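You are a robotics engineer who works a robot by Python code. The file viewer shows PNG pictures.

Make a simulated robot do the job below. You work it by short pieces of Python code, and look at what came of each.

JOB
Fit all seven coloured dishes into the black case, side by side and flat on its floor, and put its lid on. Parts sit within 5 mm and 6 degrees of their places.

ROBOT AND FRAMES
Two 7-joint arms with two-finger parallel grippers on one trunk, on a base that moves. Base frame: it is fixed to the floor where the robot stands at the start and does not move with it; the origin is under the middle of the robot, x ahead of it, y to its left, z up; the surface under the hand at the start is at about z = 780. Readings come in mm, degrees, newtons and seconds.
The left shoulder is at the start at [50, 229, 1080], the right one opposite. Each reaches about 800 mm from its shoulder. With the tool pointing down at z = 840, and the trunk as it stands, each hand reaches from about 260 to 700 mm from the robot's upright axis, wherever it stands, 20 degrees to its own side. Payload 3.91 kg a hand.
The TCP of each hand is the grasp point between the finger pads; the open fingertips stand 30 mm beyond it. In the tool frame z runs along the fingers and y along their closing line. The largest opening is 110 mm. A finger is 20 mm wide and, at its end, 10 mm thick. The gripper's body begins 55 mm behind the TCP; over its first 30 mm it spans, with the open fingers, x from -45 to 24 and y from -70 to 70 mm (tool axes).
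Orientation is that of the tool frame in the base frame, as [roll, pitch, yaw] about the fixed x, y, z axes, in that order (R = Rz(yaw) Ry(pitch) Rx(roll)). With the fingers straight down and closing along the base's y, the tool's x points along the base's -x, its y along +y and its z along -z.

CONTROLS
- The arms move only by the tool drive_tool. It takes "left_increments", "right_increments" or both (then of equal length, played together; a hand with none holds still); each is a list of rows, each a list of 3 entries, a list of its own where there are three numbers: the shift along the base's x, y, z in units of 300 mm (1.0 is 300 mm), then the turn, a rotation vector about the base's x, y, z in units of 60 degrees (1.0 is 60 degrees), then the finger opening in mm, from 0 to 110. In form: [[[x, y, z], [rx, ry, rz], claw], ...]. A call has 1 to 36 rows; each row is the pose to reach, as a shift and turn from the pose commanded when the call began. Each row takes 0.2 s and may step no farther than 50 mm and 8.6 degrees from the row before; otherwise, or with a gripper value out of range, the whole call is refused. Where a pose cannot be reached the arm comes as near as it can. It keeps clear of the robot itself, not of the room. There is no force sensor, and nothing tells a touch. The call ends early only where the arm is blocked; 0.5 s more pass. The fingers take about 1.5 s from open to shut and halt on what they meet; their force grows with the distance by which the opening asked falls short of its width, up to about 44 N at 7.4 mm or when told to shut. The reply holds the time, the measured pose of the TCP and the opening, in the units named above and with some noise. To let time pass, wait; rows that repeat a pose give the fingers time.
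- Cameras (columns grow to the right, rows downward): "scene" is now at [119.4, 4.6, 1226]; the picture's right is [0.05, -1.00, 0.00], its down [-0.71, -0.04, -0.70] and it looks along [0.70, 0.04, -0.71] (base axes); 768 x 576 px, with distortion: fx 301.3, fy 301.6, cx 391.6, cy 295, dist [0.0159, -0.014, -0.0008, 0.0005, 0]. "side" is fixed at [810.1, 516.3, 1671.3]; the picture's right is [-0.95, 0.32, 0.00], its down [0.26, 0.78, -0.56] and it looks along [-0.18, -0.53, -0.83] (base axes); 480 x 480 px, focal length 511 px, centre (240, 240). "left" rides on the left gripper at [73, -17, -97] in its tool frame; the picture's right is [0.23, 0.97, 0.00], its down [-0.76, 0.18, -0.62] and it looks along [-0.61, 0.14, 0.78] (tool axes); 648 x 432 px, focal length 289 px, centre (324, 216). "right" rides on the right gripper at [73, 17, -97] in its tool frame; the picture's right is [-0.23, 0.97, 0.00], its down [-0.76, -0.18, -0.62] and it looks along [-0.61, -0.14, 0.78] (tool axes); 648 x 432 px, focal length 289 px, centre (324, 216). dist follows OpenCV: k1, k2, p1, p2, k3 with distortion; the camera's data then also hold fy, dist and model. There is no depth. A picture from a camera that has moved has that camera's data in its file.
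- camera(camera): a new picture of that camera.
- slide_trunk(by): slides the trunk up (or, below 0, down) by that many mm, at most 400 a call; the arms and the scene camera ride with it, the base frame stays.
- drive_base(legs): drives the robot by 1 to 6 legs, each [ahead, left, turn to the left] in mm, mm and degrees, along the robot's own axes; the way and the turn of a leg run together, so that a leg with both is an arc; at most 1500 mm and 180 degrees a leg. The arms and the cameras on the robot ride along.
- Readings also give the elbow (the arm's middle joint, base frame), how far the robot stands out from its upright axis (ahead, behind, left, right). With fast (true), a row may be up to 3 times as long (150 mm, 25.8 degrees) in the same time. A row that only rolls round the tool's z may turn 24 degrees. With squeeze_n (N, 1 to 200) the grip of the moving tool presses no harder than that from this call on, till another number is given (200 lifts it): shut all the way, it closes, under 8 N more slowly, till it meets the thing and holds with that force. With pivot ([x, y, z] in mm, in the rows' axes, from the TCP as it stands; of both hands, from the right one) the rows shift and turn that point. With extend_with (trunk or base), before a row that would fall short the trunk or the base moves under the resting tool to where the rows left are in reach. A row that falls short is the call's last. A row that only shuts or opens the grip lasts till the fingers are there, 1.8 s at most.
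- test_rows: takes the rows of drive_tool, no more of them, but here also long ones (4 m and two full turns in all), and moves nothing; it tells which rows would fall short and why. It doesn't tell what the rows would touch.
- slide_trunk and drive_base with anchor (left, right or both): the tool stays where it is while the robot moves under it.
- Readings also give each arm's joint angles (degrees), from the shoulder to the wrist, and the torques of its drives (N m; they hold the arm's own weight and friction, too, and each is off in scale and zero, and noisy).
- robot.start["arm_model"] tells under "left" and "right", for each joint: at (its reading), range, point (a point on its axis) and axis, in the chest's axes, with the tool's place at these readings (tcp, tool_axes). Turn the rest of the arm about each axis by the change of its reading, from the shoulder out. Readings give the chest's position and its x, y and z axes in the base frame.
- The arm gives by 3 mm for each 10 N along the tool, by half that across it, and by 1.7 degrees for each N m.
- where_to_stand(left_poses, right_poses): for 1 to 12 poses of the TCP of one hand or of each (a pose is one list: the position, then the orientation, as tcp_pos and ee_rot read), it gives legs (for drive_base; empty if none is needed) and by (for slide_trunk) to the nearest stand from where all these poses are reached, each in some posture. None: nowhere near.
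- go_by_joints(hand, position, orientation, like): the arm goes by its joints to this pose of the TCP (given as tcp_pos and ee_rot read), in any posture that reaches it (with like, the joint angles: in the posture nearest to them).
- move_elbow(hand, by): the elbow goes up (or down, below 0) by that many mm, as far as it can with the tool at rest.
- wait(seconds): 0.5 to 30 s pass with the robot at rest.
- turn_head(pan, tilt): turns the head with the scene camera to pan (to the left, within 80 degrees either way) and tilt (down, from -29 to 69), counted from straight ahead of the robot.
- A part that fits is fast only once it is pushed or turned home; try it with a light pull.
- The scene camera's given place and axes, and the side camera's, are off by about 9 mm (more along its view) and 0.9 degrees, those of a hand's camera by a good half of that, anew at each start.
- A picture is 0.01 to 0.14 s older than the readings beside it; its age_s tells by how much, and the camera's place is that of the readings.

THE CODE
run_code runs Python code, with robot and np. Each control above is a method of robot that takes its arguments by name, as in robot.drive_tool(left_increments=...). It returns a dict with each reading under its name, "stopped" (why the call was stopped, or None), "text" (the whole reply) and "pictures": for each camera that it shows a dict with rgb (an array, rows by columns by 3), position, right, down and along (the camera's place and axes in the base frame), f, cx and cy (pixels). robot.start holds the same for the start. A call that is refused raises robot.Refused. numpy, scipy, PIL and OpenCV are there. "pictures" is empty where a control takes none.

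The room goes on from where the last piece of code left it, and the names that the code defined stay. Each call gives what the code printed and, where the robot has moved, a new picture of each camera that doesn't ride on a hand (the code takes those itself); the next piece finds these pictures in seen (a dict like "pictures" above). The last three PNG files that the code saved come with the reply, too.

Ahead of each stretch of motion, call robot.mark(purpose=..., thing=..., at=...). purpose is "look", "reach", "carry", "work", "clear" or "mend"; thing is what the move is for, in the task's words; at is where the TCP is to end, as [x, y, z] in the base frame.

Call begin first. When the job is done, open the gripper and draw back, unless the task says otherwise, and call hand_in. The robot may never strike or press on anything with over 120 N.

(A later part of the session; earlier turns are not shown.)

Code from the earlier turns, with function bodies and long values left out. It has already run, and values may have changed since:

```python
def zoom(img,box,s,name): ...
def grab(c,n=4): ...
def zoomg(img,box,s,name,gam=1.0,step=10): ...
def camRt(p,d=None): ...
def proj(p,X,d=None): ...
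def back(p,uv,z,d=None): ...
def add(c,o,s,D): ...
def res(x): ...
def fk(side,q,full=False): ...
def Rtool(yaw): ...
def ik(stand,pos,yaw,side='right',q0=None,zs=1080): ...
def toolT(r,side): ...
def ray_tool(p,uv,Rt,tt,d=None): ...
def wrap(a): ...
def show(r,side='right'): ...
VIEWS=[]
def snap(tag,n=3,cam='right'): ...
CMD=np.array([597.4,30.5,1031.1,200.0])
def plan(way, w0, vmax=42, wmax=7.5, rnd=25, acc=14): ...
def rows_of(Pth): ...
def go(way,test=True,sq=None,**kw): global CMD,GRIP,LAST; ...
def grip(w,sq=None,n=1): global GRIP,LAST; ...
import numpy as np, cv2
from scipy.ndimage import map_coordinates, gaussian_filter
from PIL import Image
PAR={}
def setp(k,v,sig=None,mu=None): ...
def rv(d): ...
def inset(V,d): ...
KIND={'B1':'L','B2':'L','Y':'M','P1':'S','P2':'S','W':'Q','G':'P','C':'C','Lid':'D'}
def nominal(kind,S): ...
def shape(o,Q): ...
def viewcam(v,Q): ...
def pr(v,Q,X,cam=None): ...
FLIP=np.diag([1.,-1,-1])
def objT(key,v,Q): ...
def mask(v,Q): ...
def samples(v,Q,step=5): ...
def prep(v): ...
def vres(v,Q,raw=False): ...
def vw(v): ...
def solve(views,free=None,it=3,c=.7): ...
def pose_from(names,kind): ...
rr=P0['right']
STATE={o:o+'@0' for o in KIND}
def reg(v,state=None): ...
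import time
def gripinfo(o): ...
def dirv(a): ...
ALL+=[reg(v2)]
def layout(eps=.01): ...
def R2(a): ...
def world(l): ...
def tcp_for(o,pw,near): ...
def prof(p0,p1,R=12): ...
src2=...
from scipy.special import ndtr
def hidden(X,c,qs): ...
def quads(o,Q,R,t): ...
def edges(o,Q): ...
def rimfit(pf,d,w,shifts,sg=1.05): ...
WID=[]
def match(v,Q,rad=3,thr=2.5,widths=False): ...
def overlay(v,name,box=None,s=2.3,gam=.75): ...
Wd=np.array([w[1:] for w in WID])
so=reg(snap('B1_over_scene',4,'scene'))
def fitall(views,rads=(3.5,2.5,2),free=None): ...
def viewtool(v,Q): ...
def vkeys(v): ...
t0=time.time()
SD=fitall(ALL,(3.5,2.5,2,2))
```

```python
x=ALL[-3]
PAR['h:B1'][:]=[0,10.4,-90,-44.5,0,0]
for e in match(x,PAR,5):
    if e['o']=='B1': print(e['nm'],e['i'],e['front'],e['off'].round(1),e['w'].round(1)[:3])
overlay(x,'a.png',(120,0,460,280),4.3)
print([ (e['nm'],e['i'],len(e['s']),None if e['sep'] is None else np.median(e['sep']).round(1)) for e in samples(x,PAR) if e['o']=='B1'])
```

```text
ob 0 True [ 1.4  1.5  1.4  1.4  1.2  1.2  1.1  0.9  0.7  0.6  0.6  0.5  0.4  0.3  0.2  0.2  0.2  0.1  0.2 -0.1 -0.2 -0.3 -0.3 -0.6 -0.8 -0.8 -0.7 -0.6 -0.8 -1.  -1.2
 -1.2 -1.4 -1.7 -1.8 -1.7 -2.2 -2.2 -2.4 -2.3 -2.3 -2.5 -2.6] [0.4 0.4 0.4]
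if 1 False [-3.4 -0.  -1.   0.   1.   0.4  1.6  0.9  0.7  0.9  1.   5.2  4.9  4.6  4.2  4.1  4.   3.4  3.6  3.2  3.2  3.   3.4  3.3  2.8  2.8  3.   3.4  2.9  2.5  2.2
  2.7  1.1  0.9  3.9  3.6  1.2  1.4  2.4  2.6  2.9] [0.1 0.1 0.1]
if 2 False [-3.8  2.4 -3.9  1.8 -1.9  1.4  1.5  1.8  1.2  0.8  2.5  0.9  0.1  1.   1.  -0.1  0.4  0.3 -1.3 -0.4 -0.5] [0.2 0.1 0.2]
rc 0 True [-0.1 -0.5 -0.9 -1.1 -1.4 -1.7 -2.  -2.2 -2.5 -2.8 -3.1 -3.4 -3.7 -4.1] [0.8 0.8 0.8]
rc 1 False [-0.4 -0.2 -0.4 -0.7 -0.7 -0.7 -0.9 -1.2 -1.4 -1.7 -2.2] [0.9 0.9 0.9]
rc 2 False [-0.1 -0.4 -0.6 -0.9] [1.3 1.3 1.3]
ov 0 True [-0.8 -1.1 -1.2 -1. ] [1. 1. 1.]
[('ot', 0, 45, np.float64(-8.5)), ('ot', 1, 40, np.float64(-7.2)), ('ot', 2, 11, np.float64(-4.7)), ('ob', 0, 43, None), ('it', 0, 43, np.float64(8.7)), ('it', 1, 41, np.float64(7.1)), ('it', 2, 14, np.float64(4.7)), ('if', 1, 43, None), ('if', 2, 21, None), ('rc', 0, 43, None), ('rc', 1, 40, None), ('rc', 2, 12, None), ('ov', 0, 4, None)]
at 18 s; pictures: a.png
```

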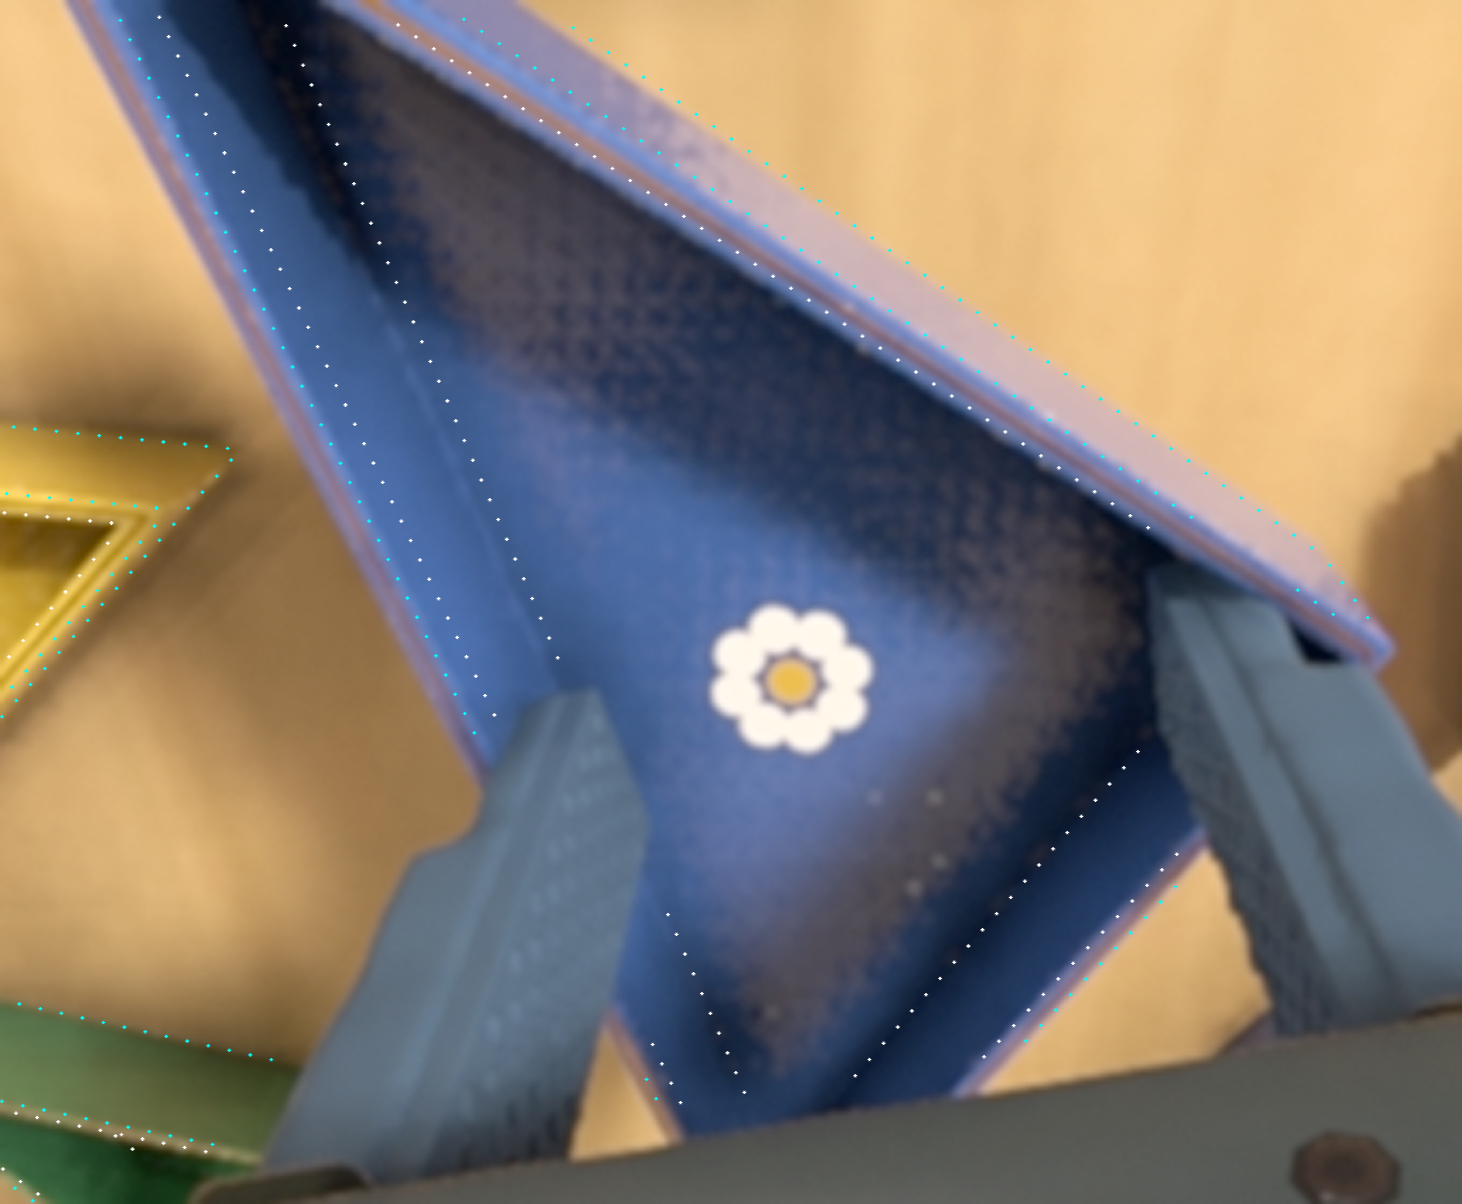

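```python
PAR['h:B1'][:]=[0,11.5,-89.5,-43,0,0]
x=ALL[-3]
for rad in (8,5,3):
    match(x,PAR,rad); x['M']=[e for e in x['M'] if e['o']!='B1' or e['nm']!='if']
    solve([x],free=lambda k:k.startswith('h:'),it=3,c=rad/2); print(PAR['h:B1'])
for e in match(x,PAR,3):
    if e['o']=='B1': print(e['nm'],e['i'],e['front'],e['off'].round(1))
overlay(x,'a.png',(120,0,460,280),4.3)
y=ALL[-4]; print(y['tag'])
for e in match(y,PAR,8):
    if e['nm']=='rc': print(e['o'],e['nm'],e['i'],e['front'],e['off'].round(1))
overlay(y,'b.png')
overlay(VIEWS[2],'c.png')
```

```text
[  1.6   11.51 -88.89 -42.13  -0.71   0.23]
[  1.59  11.51 -88.89 -42.07  -0.59   0.18]
[  1.61  11.53 -88.9  -42.13  -0.57   0.12]
ob 0 True [-0.1 -0.1  0.1  0.1 -0.   0.   0.  -0.  -0.2 -0.1 -0.1 -0.   0.  -0.1 -0.   0.   0.1  0.2  0.3  0.1  0.1  0.1  0.2 -0.  -0.1  0.1  0.3  0.4  0.3  0.2  0.1
  0.1  0.1  0.  -0.1 -0.  -0.3 -0.2 -0.2 -0.1 -0.  -0.1 -0.  -0.1]
if 1 False [ 0.7  1.   0.6  1.2  1.1  1.4  1.4 -2.4 -0.4 -0.9  1.7 -1.3 -1.3 -1.6 -1.8 -1.8 -1.8  0.7  0.6  0.5  0.7  0.6 -1.6 -1.5  0.5 -1.8 -1.5 -0.9 -1.1 -1.5 -1.7
 -1.3 -1.2  1.8  1.8 -0.5  1.   1.3  1.9  1.8]
if 2 False [ 1.8  1.5  1.8 -2.1  1.4  1.4  1.9  1.7  0.9  1.6  1.3  0.6  1.1  1.6  0.8  1.1  1.2 -0.4  0.8  0.5]
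rc 0 True [-0.2 -0.1 -0.1 -0.1 -0.1 -0.1 -0.1 -0.  -0.   0.  -0.  -0.  -0.  -0.  -0.1]
rc 1 False [-0.8 -0.7 -0.6 -0.5 -0.3 -0.2 -0.1 -0.1  0.1  0.3  0.6  0.3]
rc 2 False [ 0.1  0.1  0.1 -0.1]
ov 0 True [ 0.4 -0.  -0.6 -0.4]
B1_in
B1 rc 0 True [-0.1 -0.1 -0.1 -0.1  0.   0.   0.1 -0.   0.   0.1  0.1  0.1  0.1  0.2  0.   0.  -0.   0.1]
B1 rc 1 False [-0.1 -0.1 -0.  -0.   0.1  0.1  0.1  0.1  0.2  0.3  0.5  0.6  0.4]
B1 rc 2 False [-0.4 -0.1 -0.1]
B2 rc 0 False [-0.1]
Y rc 1 True [0.  0.  0.1 0.1 0.2 0.2 0.2 0.2]
Y rc 2 True [-0.9 -0.1 -0.2 -0.   0. ]
P1 rc 0 True [-0.1 -0.  -0.  -0. ]
P1 rc 1 False [-4.9 -5.2 -5.2 -5.4 -5.4]
P1 rc 2 True [-0.4 -0.3 -0.2 -0.3]
at 18 s; pictures: a.png, b.png, c.png
```

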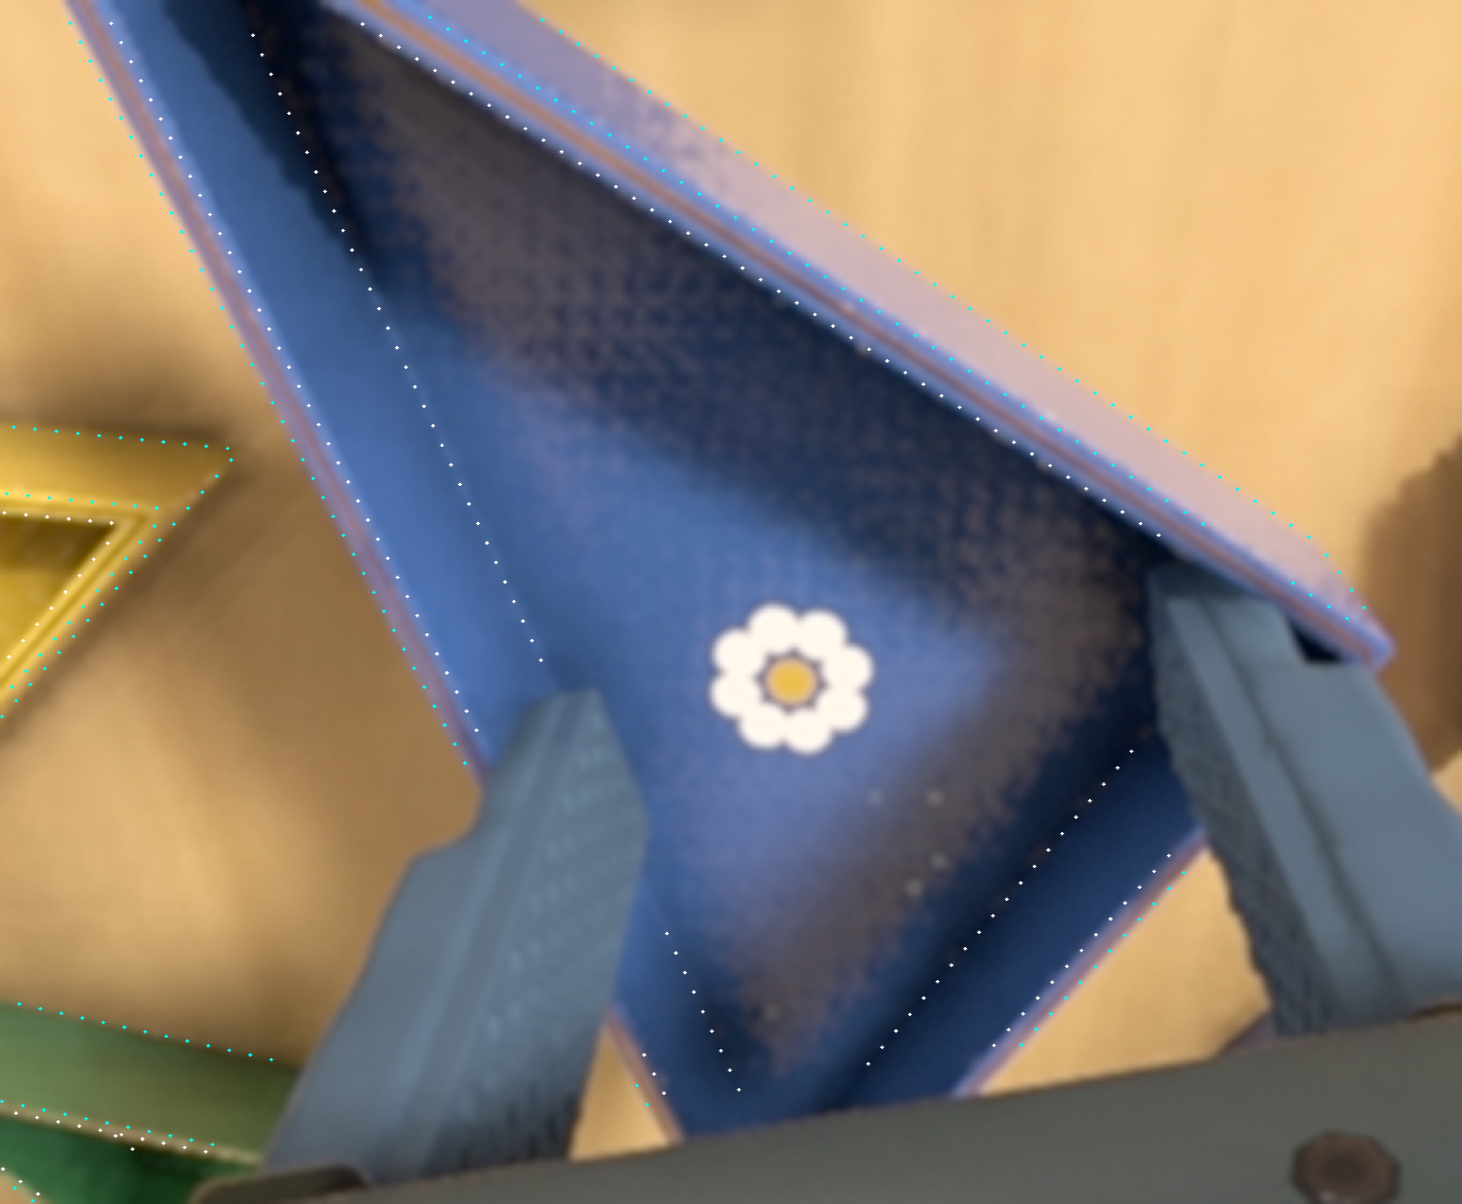

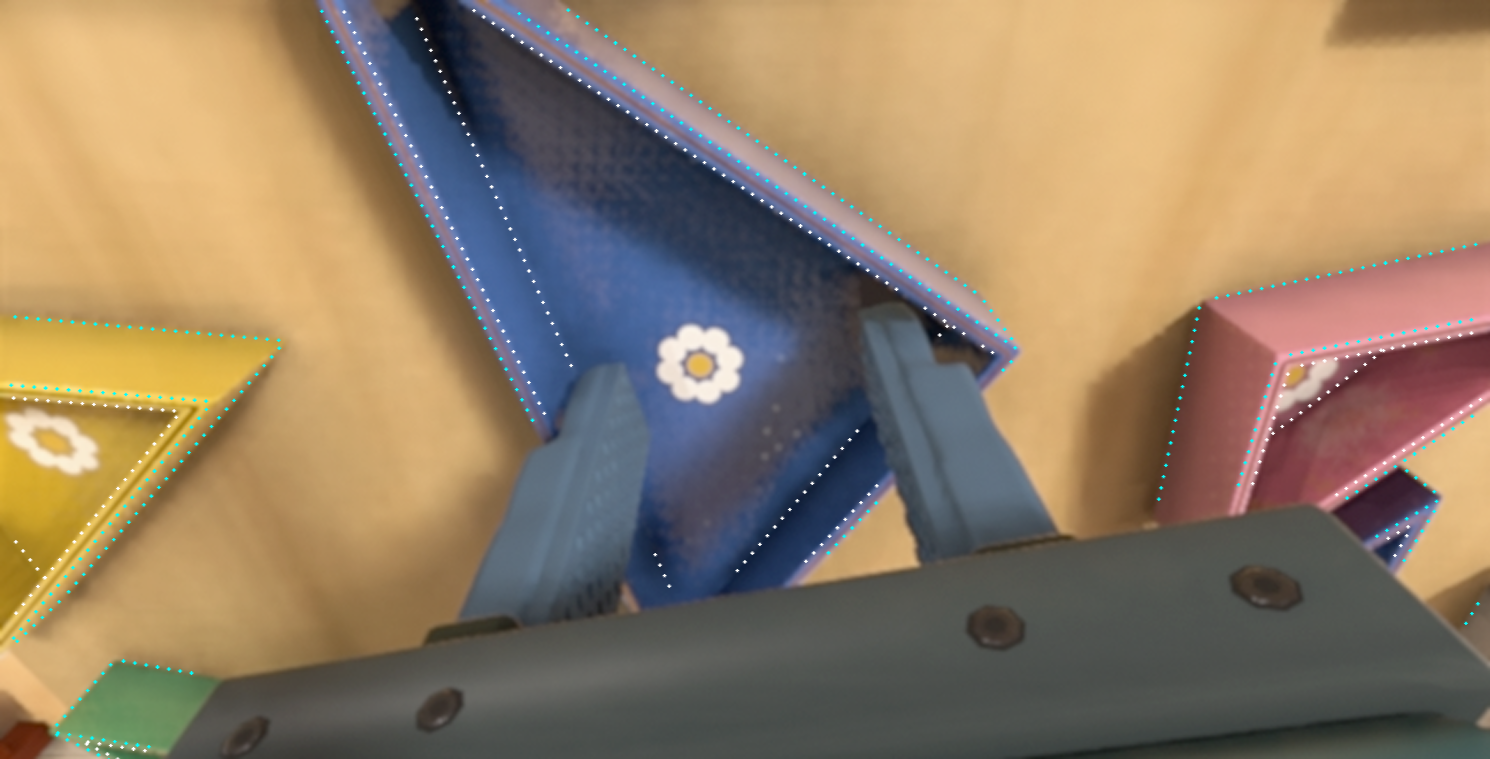

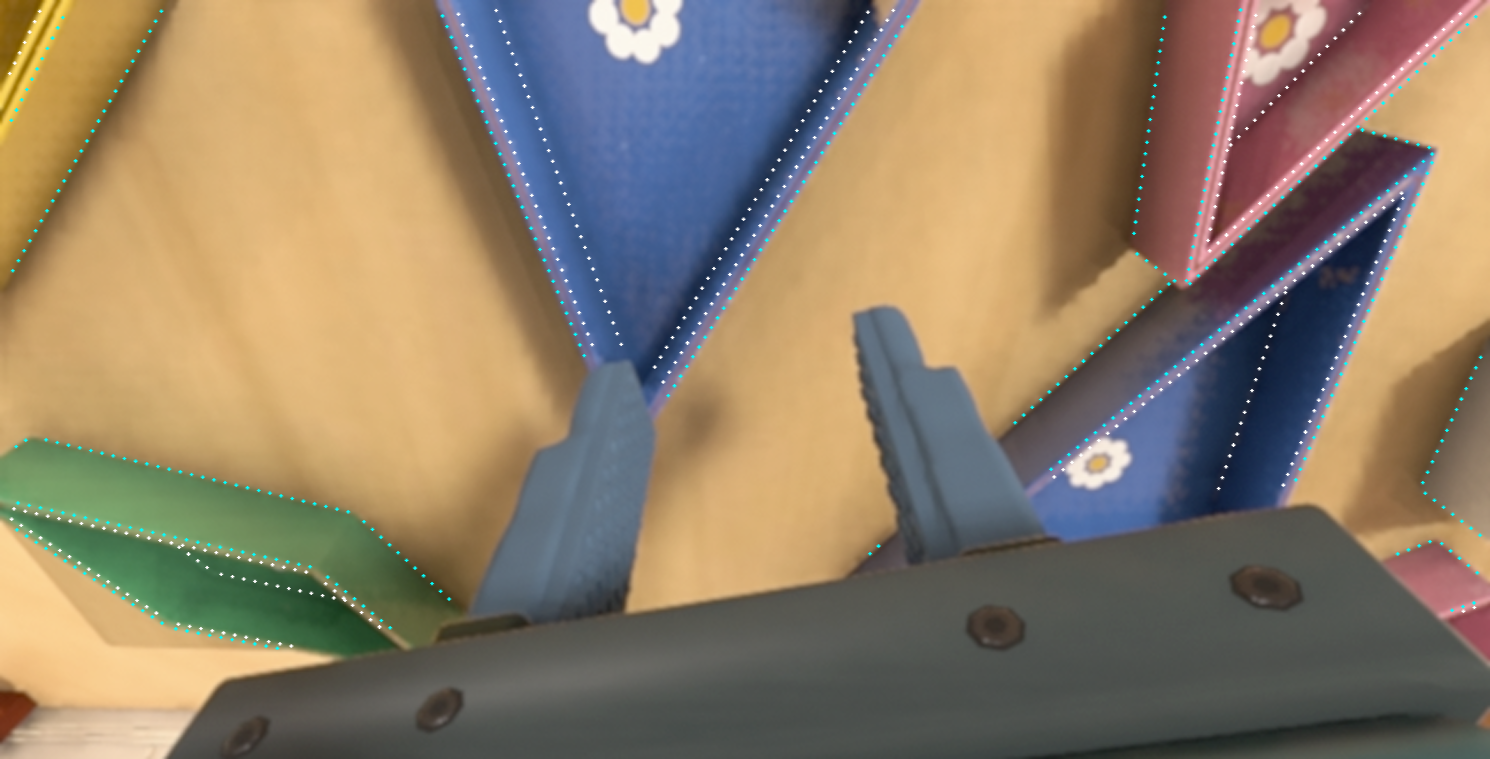

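```python
_match=match
def match(v,Q,rad=3,**k):
    M=_match(v,Q,rad,**k); v['M']=[e for e in M if not(e['nm']=='if' and KIND[e['o']]!='C')]; return v['M']
SD=fitall(ALL,(3,2,2))
for k in SD: print(k,PAR[k],SD[k])
for x in ALL: print(x['tag'],len(vres(x,PAR)),np.median(np.abs(vres(x,PAR))).round(2))
def incase(o,v=None):
    R,t=objT(STATE[o],v,PAR); C=PAR[STATE['C']]
    return np.r_[R2(-C[2])@(t[:2]-C[:2]),np.degrees(np.arctan2(R[1,0],R[0,0]))-C[2]],t[2],np.degrees(np.arccos(min(1,R[2,2])))
def poly(o,l): return shape(o,PAR)[0]@R2(l[2]).T+l[:2]
def sepd(A,B):
    best=-1e9
    for U,V in ((A,B),(B,A)):
        E=np.roll(U,-1,0)-U; N=np.c_[E[:,1],-E[:,0]]/np.linalg.norm(E,axis=1)[:,None]
        best=max(best,((V[None]-U[:,None])*N[:,None]).sum(2).min(1).max())
    return best
def gaps(o,l,others):
    A=poly(o,l); b=PAR['case'][1]
    g={'far':b-A[:,0].max(),'near':b+A[:,0].min(),'left':b-A[:,1].max(),'right':b+A[:,1].min()}
    for k,m in others.items(): g[k]=sepd(A,poly(k,m))
    return {k:round(float(x),2) for k,x in g.items() if x<8}
LAY=layout()
for o in LAY: print(o,LAY[o],gaps(o,LAY[o],{k:m for k,m in LAY.items() if k!=o}))
vo=ALL[-2]; l,z,tl=incase('B1',vo); print(l,z,tl,gaps('B1',l,{}),viewtool(vo,PAR)[1])
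overlay(vo,'a.png')
```

```text
cam:scene [-4.28  1.97  5.58 -0.16 -0.72  0.27 -0.1 ] [0.86 1.01 1.48 0.08 0.09 0.09 0.22]
v:start_scene [ 0.04  0.07 -0.04 -0.02 -0.01  0.01] [0.5  0.53 0.52 0.07 0.06 0.06]
dish [198.51   0.9    3.    27.22   3.  ] [0.55 0.08 0.01 0.1  1.5 ]
case [108.73 100.65  47.23  10.34] [0.19 0.19 0.28 0.53]
lid [108.84  11.86  11.82] [0.23 0.42 0.5 ]
zt [779.35] [0.99]
B1@0 [ 611.88 -127.64   15.65] [0.37 0.41 0.13]
B2@0 [ 742.16 -174.28  -31.89] [0.49 0.48 0.15]
Y@0 [434.6  -87.39 131.42] [0.39 0.36 0.12]
P1@0 [736.52 -57.51 150.37] [0.44 0.46 0.19]
P2@0 [ 882.43 -237.56   84.65] [0.76 0.72 0.52]
W@0 [ 884.22 -139.77   63.41] [0.68 0.67 0.48]
G@0 [ 458.99 -224.8   -17.2 ] [0.46 0.4  0.18]
C@0 [512.77 152.59   1.44] [0.49 0.46 0.11]
Lid@0 [814.82 135.47   5.7 ] [0.68 0.65 0.16]
cam:side [-4.54  1.76  5.47  0.34  0.66 -0.7  -0.07] [2.11 1.97 3.1  0.1  0.11 0.09 0.27]
cam:left [-0.8  -1.57  0.47  0.22  0.51 -0.31 -0.07] [1.07 1.32 1.66 0.15 0.14 0.13 0.27]
v:start_left [-0.03 -0.04 -0.05 -0.02 -0.03 -0.06] [0.59 0.59 0.59 0.1  0.1  0.1 ]
cam:right [-2.64  3.81  3.02  0.41 -0.52 -0.09 -0.27] [0.37 0.62 0.91 0.06 0.07 0.08 0.15]
v:start_r [ 0.27 -0.18 -0.25 -0.06  0.03 -0.  ] [0.39 0.38 0.35 0.06 0.06 0.05]
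v:A_high [-0.38  0.21  0.28  0.02  0.03  0.03] [0.36 0.35 0.3  0.05 0.06 0.04]
v:A_scene [-0.01  0.05 -0.04 -0.02 -0.   -0.01] [0.45 0.5  0.48 0.07 0.06 0.06]
v:B1_hover [-0.1   0.25 -0.16 -0.03 -0.03 -0.02] [0.28 0.28 0.23 0.06 0.05 0.04]
B1@1 [596.24 -59.94  15.68] [0.35 0.35 0.13]
v:B1_scene [-0.08 -0.01  0.04  0.   -0.   -0.  ] [0.46 0.5  0.49 0.07 0.06 0.06]
v:B1_in [-0.14 -0.4  -0.74 -0.01 -0.06 -0.01] [0.27 0.27 0.24 0.06 0.05 0.04]
v:B1_lift [ 0.16  0.28  0.44 -0.03 -0.    0.02] [0.29 0.27 0.23 0.06 0.05 0.04]
h:B1 [  1.55  11.37 -89.05 -42.93  -0.67   0.16] [0.34 0.34 0.17 0.98 0.48 0.43]
v:B1_over [ 0.18 -0.16  0.54 -0.02  0.01  0.  ] [0.35 0.34 0.25 0.05 0.06 0.05]
v:B1_over_scene [ 0.05 -0.05 -0.    0.01  0.01 -0.01] [0.46 0.5  0.49 0.07 0.06 0.06]
start_scene 749 0.25
start_side 897 0.22
start_left 756 0.21
start_r 276 0.23
A_high 490 0.25
A_scene 933 0.19
B1_hover 238 0.18
B1_scene 831 0.18
B1_side 880 0.22
B1_in 236 0.22
B1_lift 319 0.21
B1_over 264 0.2
B1_over_scene 607 0.17
B1 [  0.   -66.83  90.  ] {'far': 3.57, 'near': 3.57, 'right': 1.64, 'B2': 2.73, 'P2': 2.5, 'P1': 2.5, 'W': 2.61}
B2 [-66.83   0.     0.  ] {'near': 1.64, 'left': 3.57, 'right': 3.57, 'B1': 2.73, 'P1': 2.5, 'W': 2.61, 'G': 2.61}
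Y [66.83 66.83 45.  ] {'far': 1.64, 'left': 1.64, 'P2': 4.0, 'P1': 3.77, 'W': 2.38, 'G': 2.38}
P2 [ 83.54 -50.12 180.  ] {'far': 1.47, 'right': 3.07, 'B1': 2.5, 'Y': 4.0, 'W': 2.38}
P1 [  0.    33.42 270.  ] {'B1': 2.5, 'B2': 2.5, 'Y': 3.77, 'W': 2.38, 'G': 2.21}
W [50.12  0.    0.  ] {'far': 2.17, 'B1': 2.61, 'B2': 2.61, 'Y': 2.38, 'P2': 2.38, 'P1': 2.38, 'G': 4.12}
G [-25.06  75.18   0.  ] {'near': 3.32, 'left': 1.55, 'B2': 2.61, 'Y': 2.38, 'P1': 2.21, 'W': 4.12}
[ -1.03 -66.44  90.39] 834.4875823955208 0.7520776885441669 {'far': 4.38, 'near': 2.76, 'right': 1.38} [514.61  97.57 877.41]
at 18 s; pictures: a.png
```

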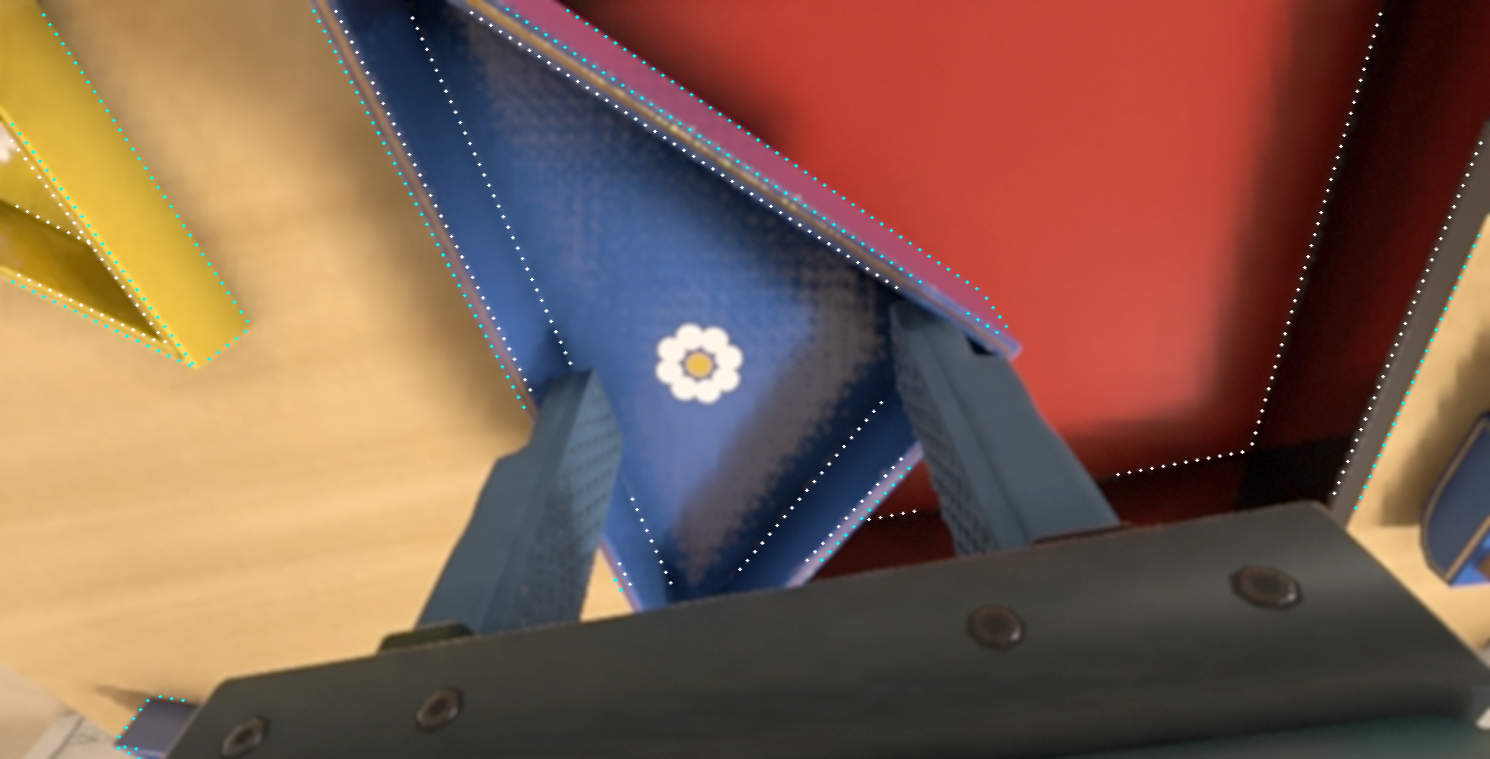

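```python
def local(v,rads=(4,2.5,2),free=None,extra=[]):
    fr=free or (lambda k:k.startswith('v:') or k.startswith('h:'))
    return fitall([v]+extra,rads,fr)
def corr(o,v,tgt):
    l,z,tl=incase(o,v); C=PAR[STATE['C']]; Rt,tt=viewtool(v,PAR)
    da=wrap(tgt[2]-l[2]); cur=world(l)[:2]; want=world(tgt)[:2]
    new=want+R2(da)@(tt[:2]-cur)
    return np.r_[new-tt[:2],PAR['zt'][0]+PAR['case'][3]-z,da]
d=corr('B1',vo,LAY['B1']+[0,1.0,0]); print(d)
T=CMD+d
robot.mark(purpose='carry',thing='large blue dish',at=[float(T[0]),float(T[1]),float(T[2])])
go([[T[0],T[1],CMD[2]-4,T[3],67],[T[0],T[1],T[2]+3,T[3],67]],vmax=9,acc=4,rnd=2)
v=reg(snap('B1_low')); ALL.append(v)
local(v)
l,z,tl=incase('B1',v); print(PAR['h:B1'],PAR['v:B1_low'],l,z,tl,gaps('B1',l,{}),viewtool(v,PAR)[1])
overlay(v,'a.png')
```

```text
[  1.09   0.62 -44.79  -0.39]
7 rows; cmd [515.64  97.02 835.21 180.15] 67.0
t 19.6 stopped None tcp [516.2, 97.3, 836.3] [-180.0, 0.2, -179.6] w 62.4 q [83.1, 36.8, -91.1, 101.1, -96.5, 86.0, -95.6] chest [41.2, 70.6, 1080.8] base [42.1, 70.7, 20.1]
[  0.74  11.33 -89.08 -43.09   0.18   0.34] [-0.82  0.11  0.16  0.12 -0.01 -0.04] [  0.41 -66.63  89.8 ] 792.8191437041847 0.5300591661456185 {'far': 3.27, 'near': 3.87, 'right': 1.5} [515.4   97.25 835.93]
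at 20 s; pictures: scene, side, a.png
```

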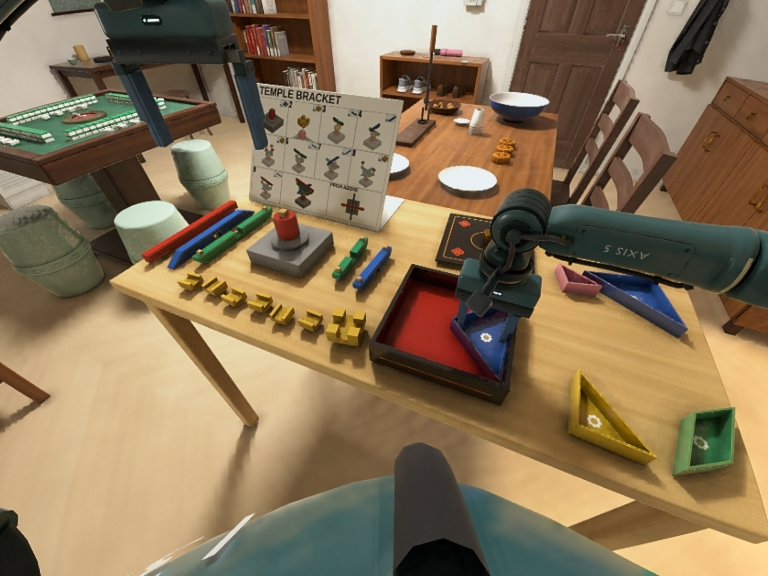

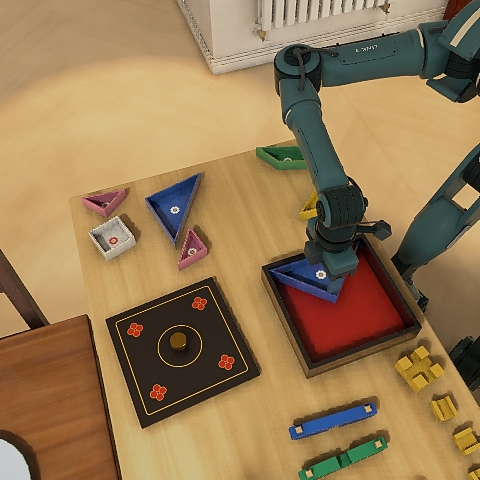

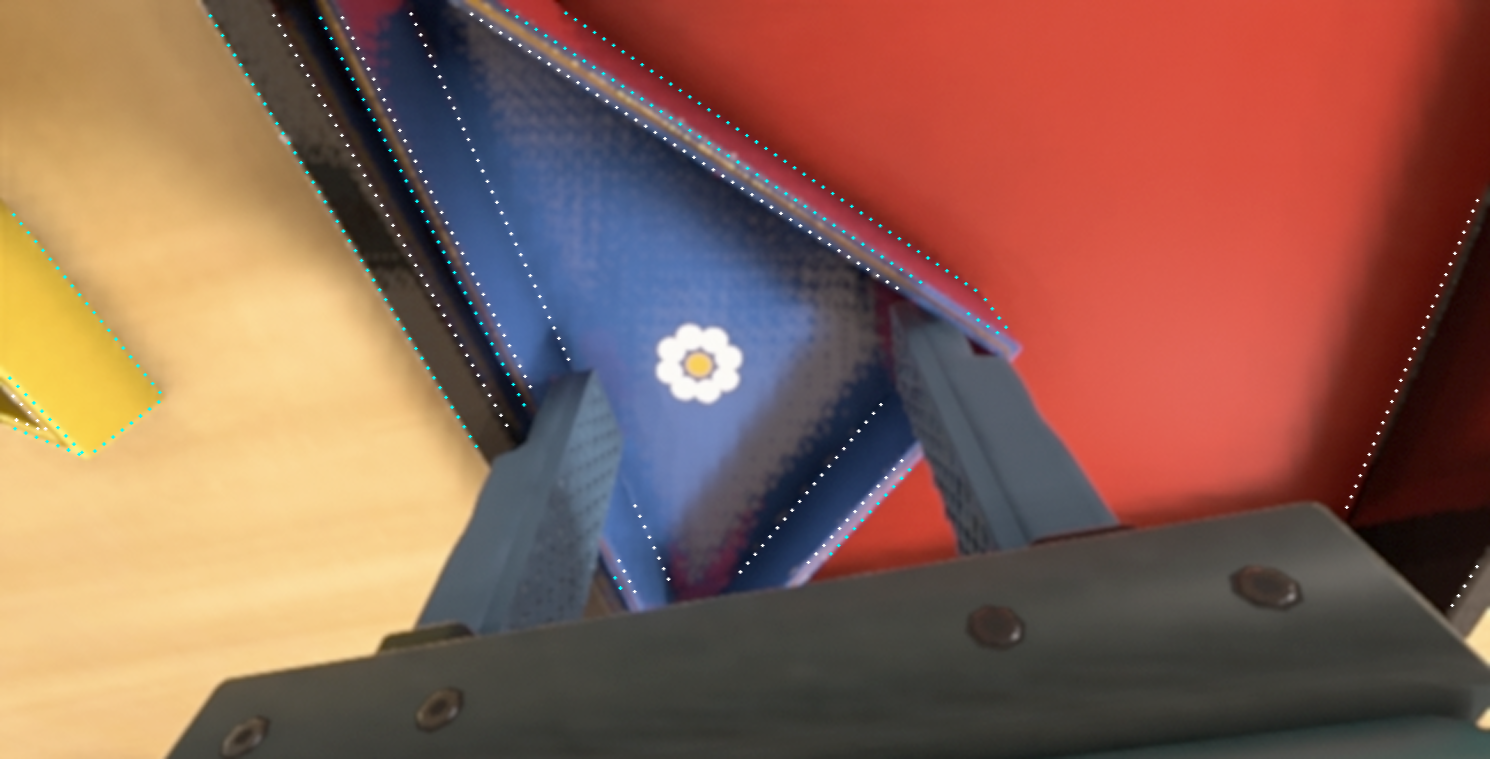

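```python
local(v,(2,),extra=[ALL[-3],ALL[-4]])
d=corr('B1',v,LAY['B1']); print(d,PAR['h:B1'])
l=incase('B1',v)[0]
T=CMD+[d[0]*.7,d[1]*.7,d[2]-.6,d[3]*.7]
robot.mark(purpose='carry',thing='large blue dish',at=[float(x) for x in T[:3]])
go([[*T,67]],vmax=4,acc=3,rnd=0)
robot.mark(purpose='clear',thing='large blue dish',at=[float(T[0]),float(T[1]),885.])
grip(52)
vr=snap('B1_rel')
setp('i:B1',world(LAY['B1']),[2,2,2]); STATE['B1']='i:B1'
reg(vr); ALL.append(vr)
p=PAR['G@0']
robot.mark(purpose='reach',thing='green dish',at=[float(p[0]),float(p[1]),823.])
go([[T[0],T[1],866,T[3],52],[T[0]-8,T[1]-45,895,T[3]-3,44],[p[0]+4,p[1]+22,890,p[2]+180,12],[p[0],p[1],852,p[2]+180,11]],rnd=16,acc=12)
v=reg(snap('G_hover')); ALL.append(v)
local(vr,free=lambda k:k.startswith('v:') or k=='i:B1'); print('B1',incase('B1')[0],gaps('B1',incase('B1')[0],{}))
local(v,free=lambda k:k.startswith('v:') or k=='G@0'); print(PAR['G@0'],PAR['v:G_hover'])
overlay(vr,'a.png'); overlay(v,'b.png')
```

```text
[ 0.07 -0.28 -3.59  0.23] [  1.27  11.26 -89.12 -42.62  -0.24   0.11]
3 rows; cmd [515.69  96.82 831.02 180.31] 67.0
t 20.4 stopped None tcp [516.3, 97.3, 836.1] [179.9, 0.0, -179.6] w 62.4 q [83.0, 36.8, -91.0, 101.0, -96.5, 85.9, -95.8] chest [40.7, 70.4, 1080.8] base [42.1, 70.7, 20.1]
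t 21.1 stopped None tcp [515.9, 95.9, 831.1] [179.9, 0.0, -179.6] w 52.2 q [82.6, 36.8, -91.2, 100.9, -96.8, 85.6, -95.8] chest [41.1, 70.6, 1080.6] base [42.1, 70.7, 20.1]
13 rows; cmd [ 458.99 -224.8   852.    162.8 ] 11.0
t 24.2 stopped None tcp [459.5, -223.8, 853.1] [179.9, -0.1, 162.7] w 11.3 q [81.3, 99.6, -89.6, 126.4, -93.6, 82.4, -115.7] chest [41.3, 69.1, 1079.0] base [42.1, 70.7, 20.1]
B1 [ -0.83 -68.04  90.16] {'far': 4.31, 'near': 2.83, 'right': 0.16}
[ 458.99 -224.38  -17.06] [-0.16  0.18 -0.15  0.01  0.01  0.01]
at 24 s; pictures: scene, side, a.png, b.png
```

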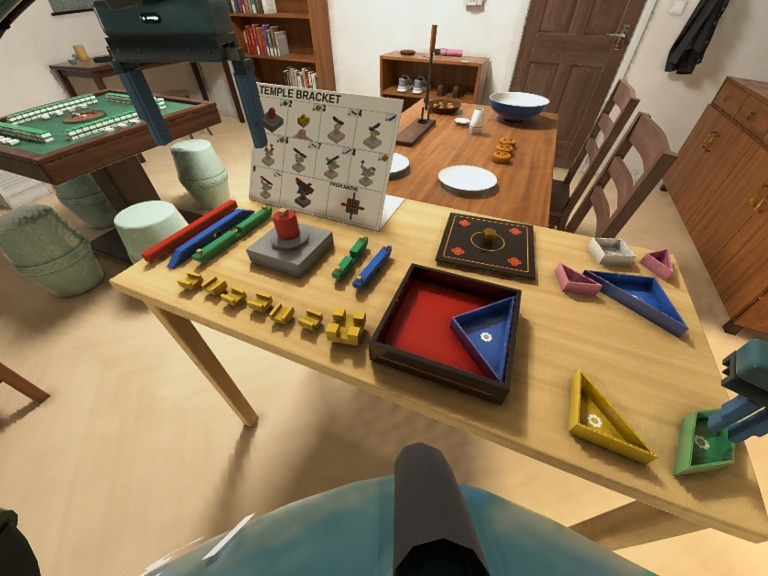

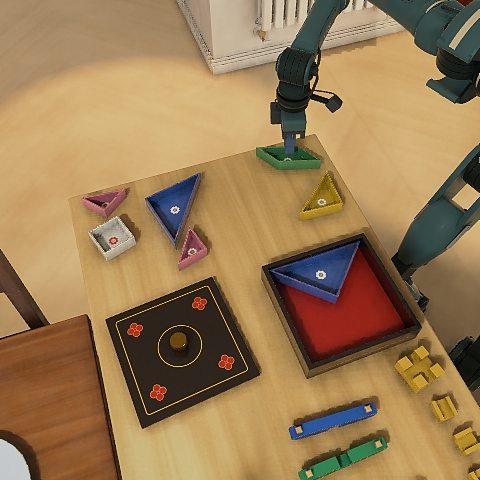

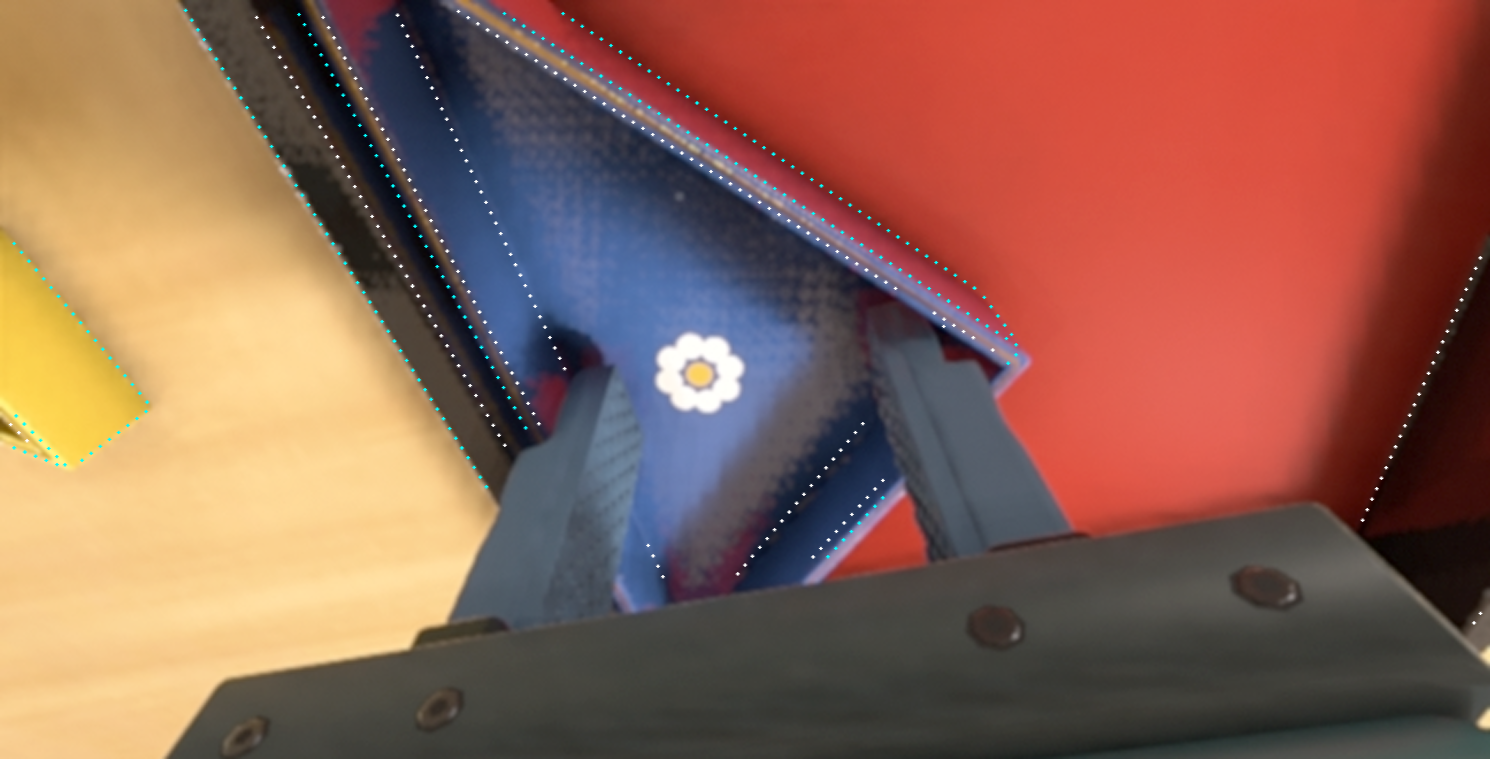

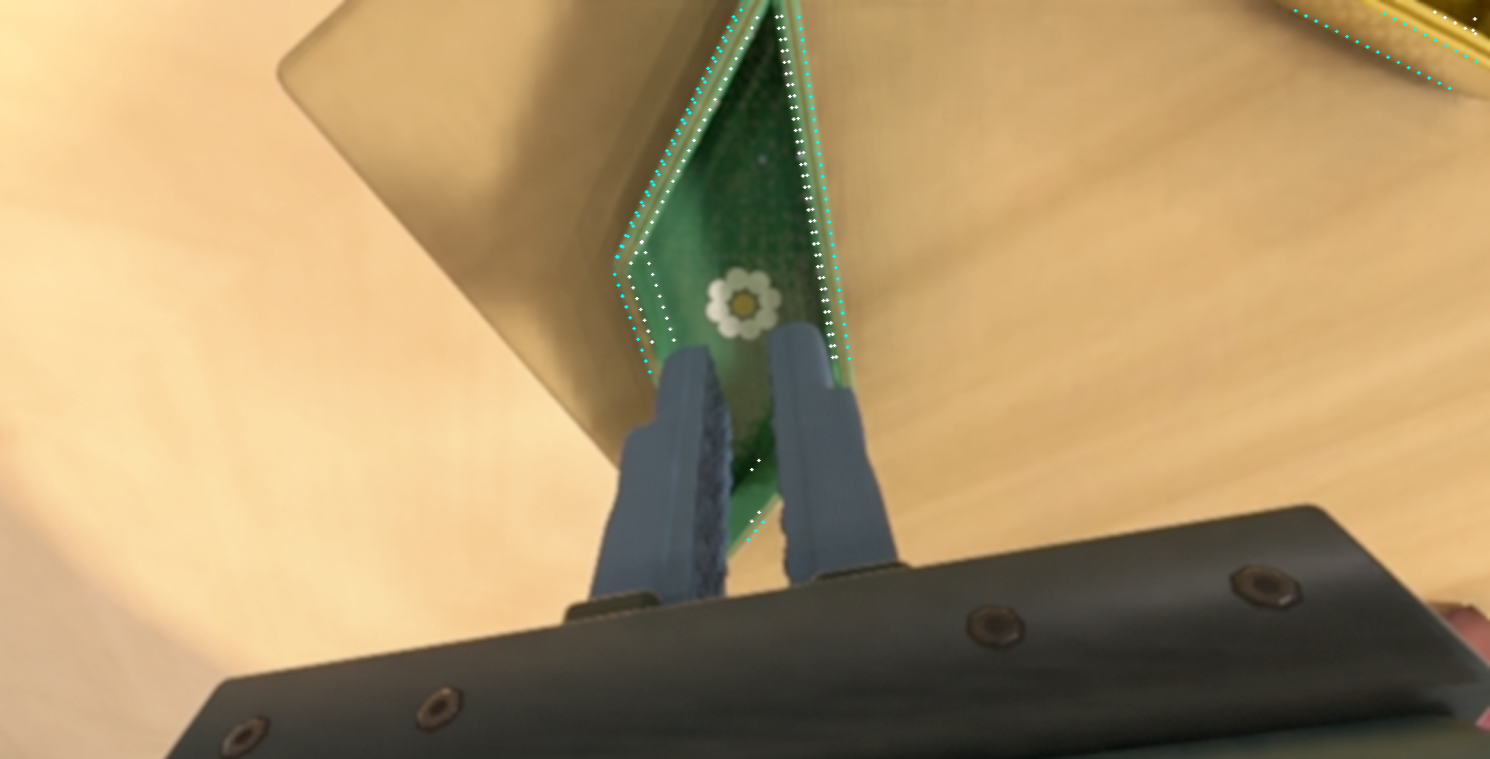

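```python
def objT(key,v,Q):
    p=Q[key]
    if key.startswith('h:'):
        Rt,tt=viewtool(v,Q); Rf=Rt@FLIP
        return Rf@rv([p[4],p[5],0])@rv([0,0,p[2]]),tt+Rf@np.array([p[0],p[1],p[3]])
    z=Q['zt'][0]+(Q['case'][3] if key.startswith('i:') else 0)+(Q['case'][2]-Q['lid'][2] if key.startswith('o:') else 0)
    if len(p)==6: return rv([p[4],p[5],0])@rv([0,0,p[2]]),np.array([p[0],p[1],z+p[3]])
    return rv([0,0,p[2]]),np.array([p[0],p[1],z])
s1=reg(snap('G_hover_scene',4,'scene')); s1['block']=[[[700,330],[768,330],[768,450],[712,445],[705,410]]]
s2=reg(snap('G_hover_side',4,'side')); s2['block']=[[[268,0],[345,0],[345,115],[305,135],[300,160],[280,160],[268,125]]]
ALL+=[s1,s2]
setp('i:B1',np.r_[world(LAY['B1']),2,0,0],[2,2,2,5,.3,.3])
fitall([vr,s1,s2],(6,4,2.5,2),lambda k:k.startswith('v:') or k=='i:B1')
print(PAR['i:B1'],incase('B1'),gaps('B1',incase('B1')[0],{}),PAR['v:B1_rel'],viewtool(vr,PAR)[1])
for e in vr['M']: print(e['o'],e['nm'],e['i'],np.median(e['off']).round(2),len(e['off']))
overlay(vr,'a.png'); overlay(s1,'b.png',(360,250,540,420),6); overlay(s2,'c.png',(250,220,430,390),6)
```

```text
[513.92  84.47  91.64  -0.51   0.     0.02] (array([ -0.57, -68.13,  90.19]), np.float64(789.1939457779881), np.float64(0.023008380299619154)) {'far': 4.03, 'near': 3.11, 'right': 0.01} [-0.37  0.23  0.17  0.02 -0.02 -0.02] [515.71  96.6  830.43]
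B1 ob 0 -0.39 29
B1 rc 0 0.42 7
B1 rc 1 -0.6 6
B1 rc 2 -0.1 3
B1 ov 0 -0.67 5
B2 ot 2 -0.47 3
B2 ob 1 -0.06 2
B2 ov 2 0.06 6
Y ob 2 -0.17 19
Y rc 1 0.64 1
Y rc 2 -0.75 1
Y ov 2 -0.09 8
C ot 3 0.17 49
C it 3 -0.53 43
C if 1 -0.7 25
at 24 s; pictures: a.png, b.png, c.png
```

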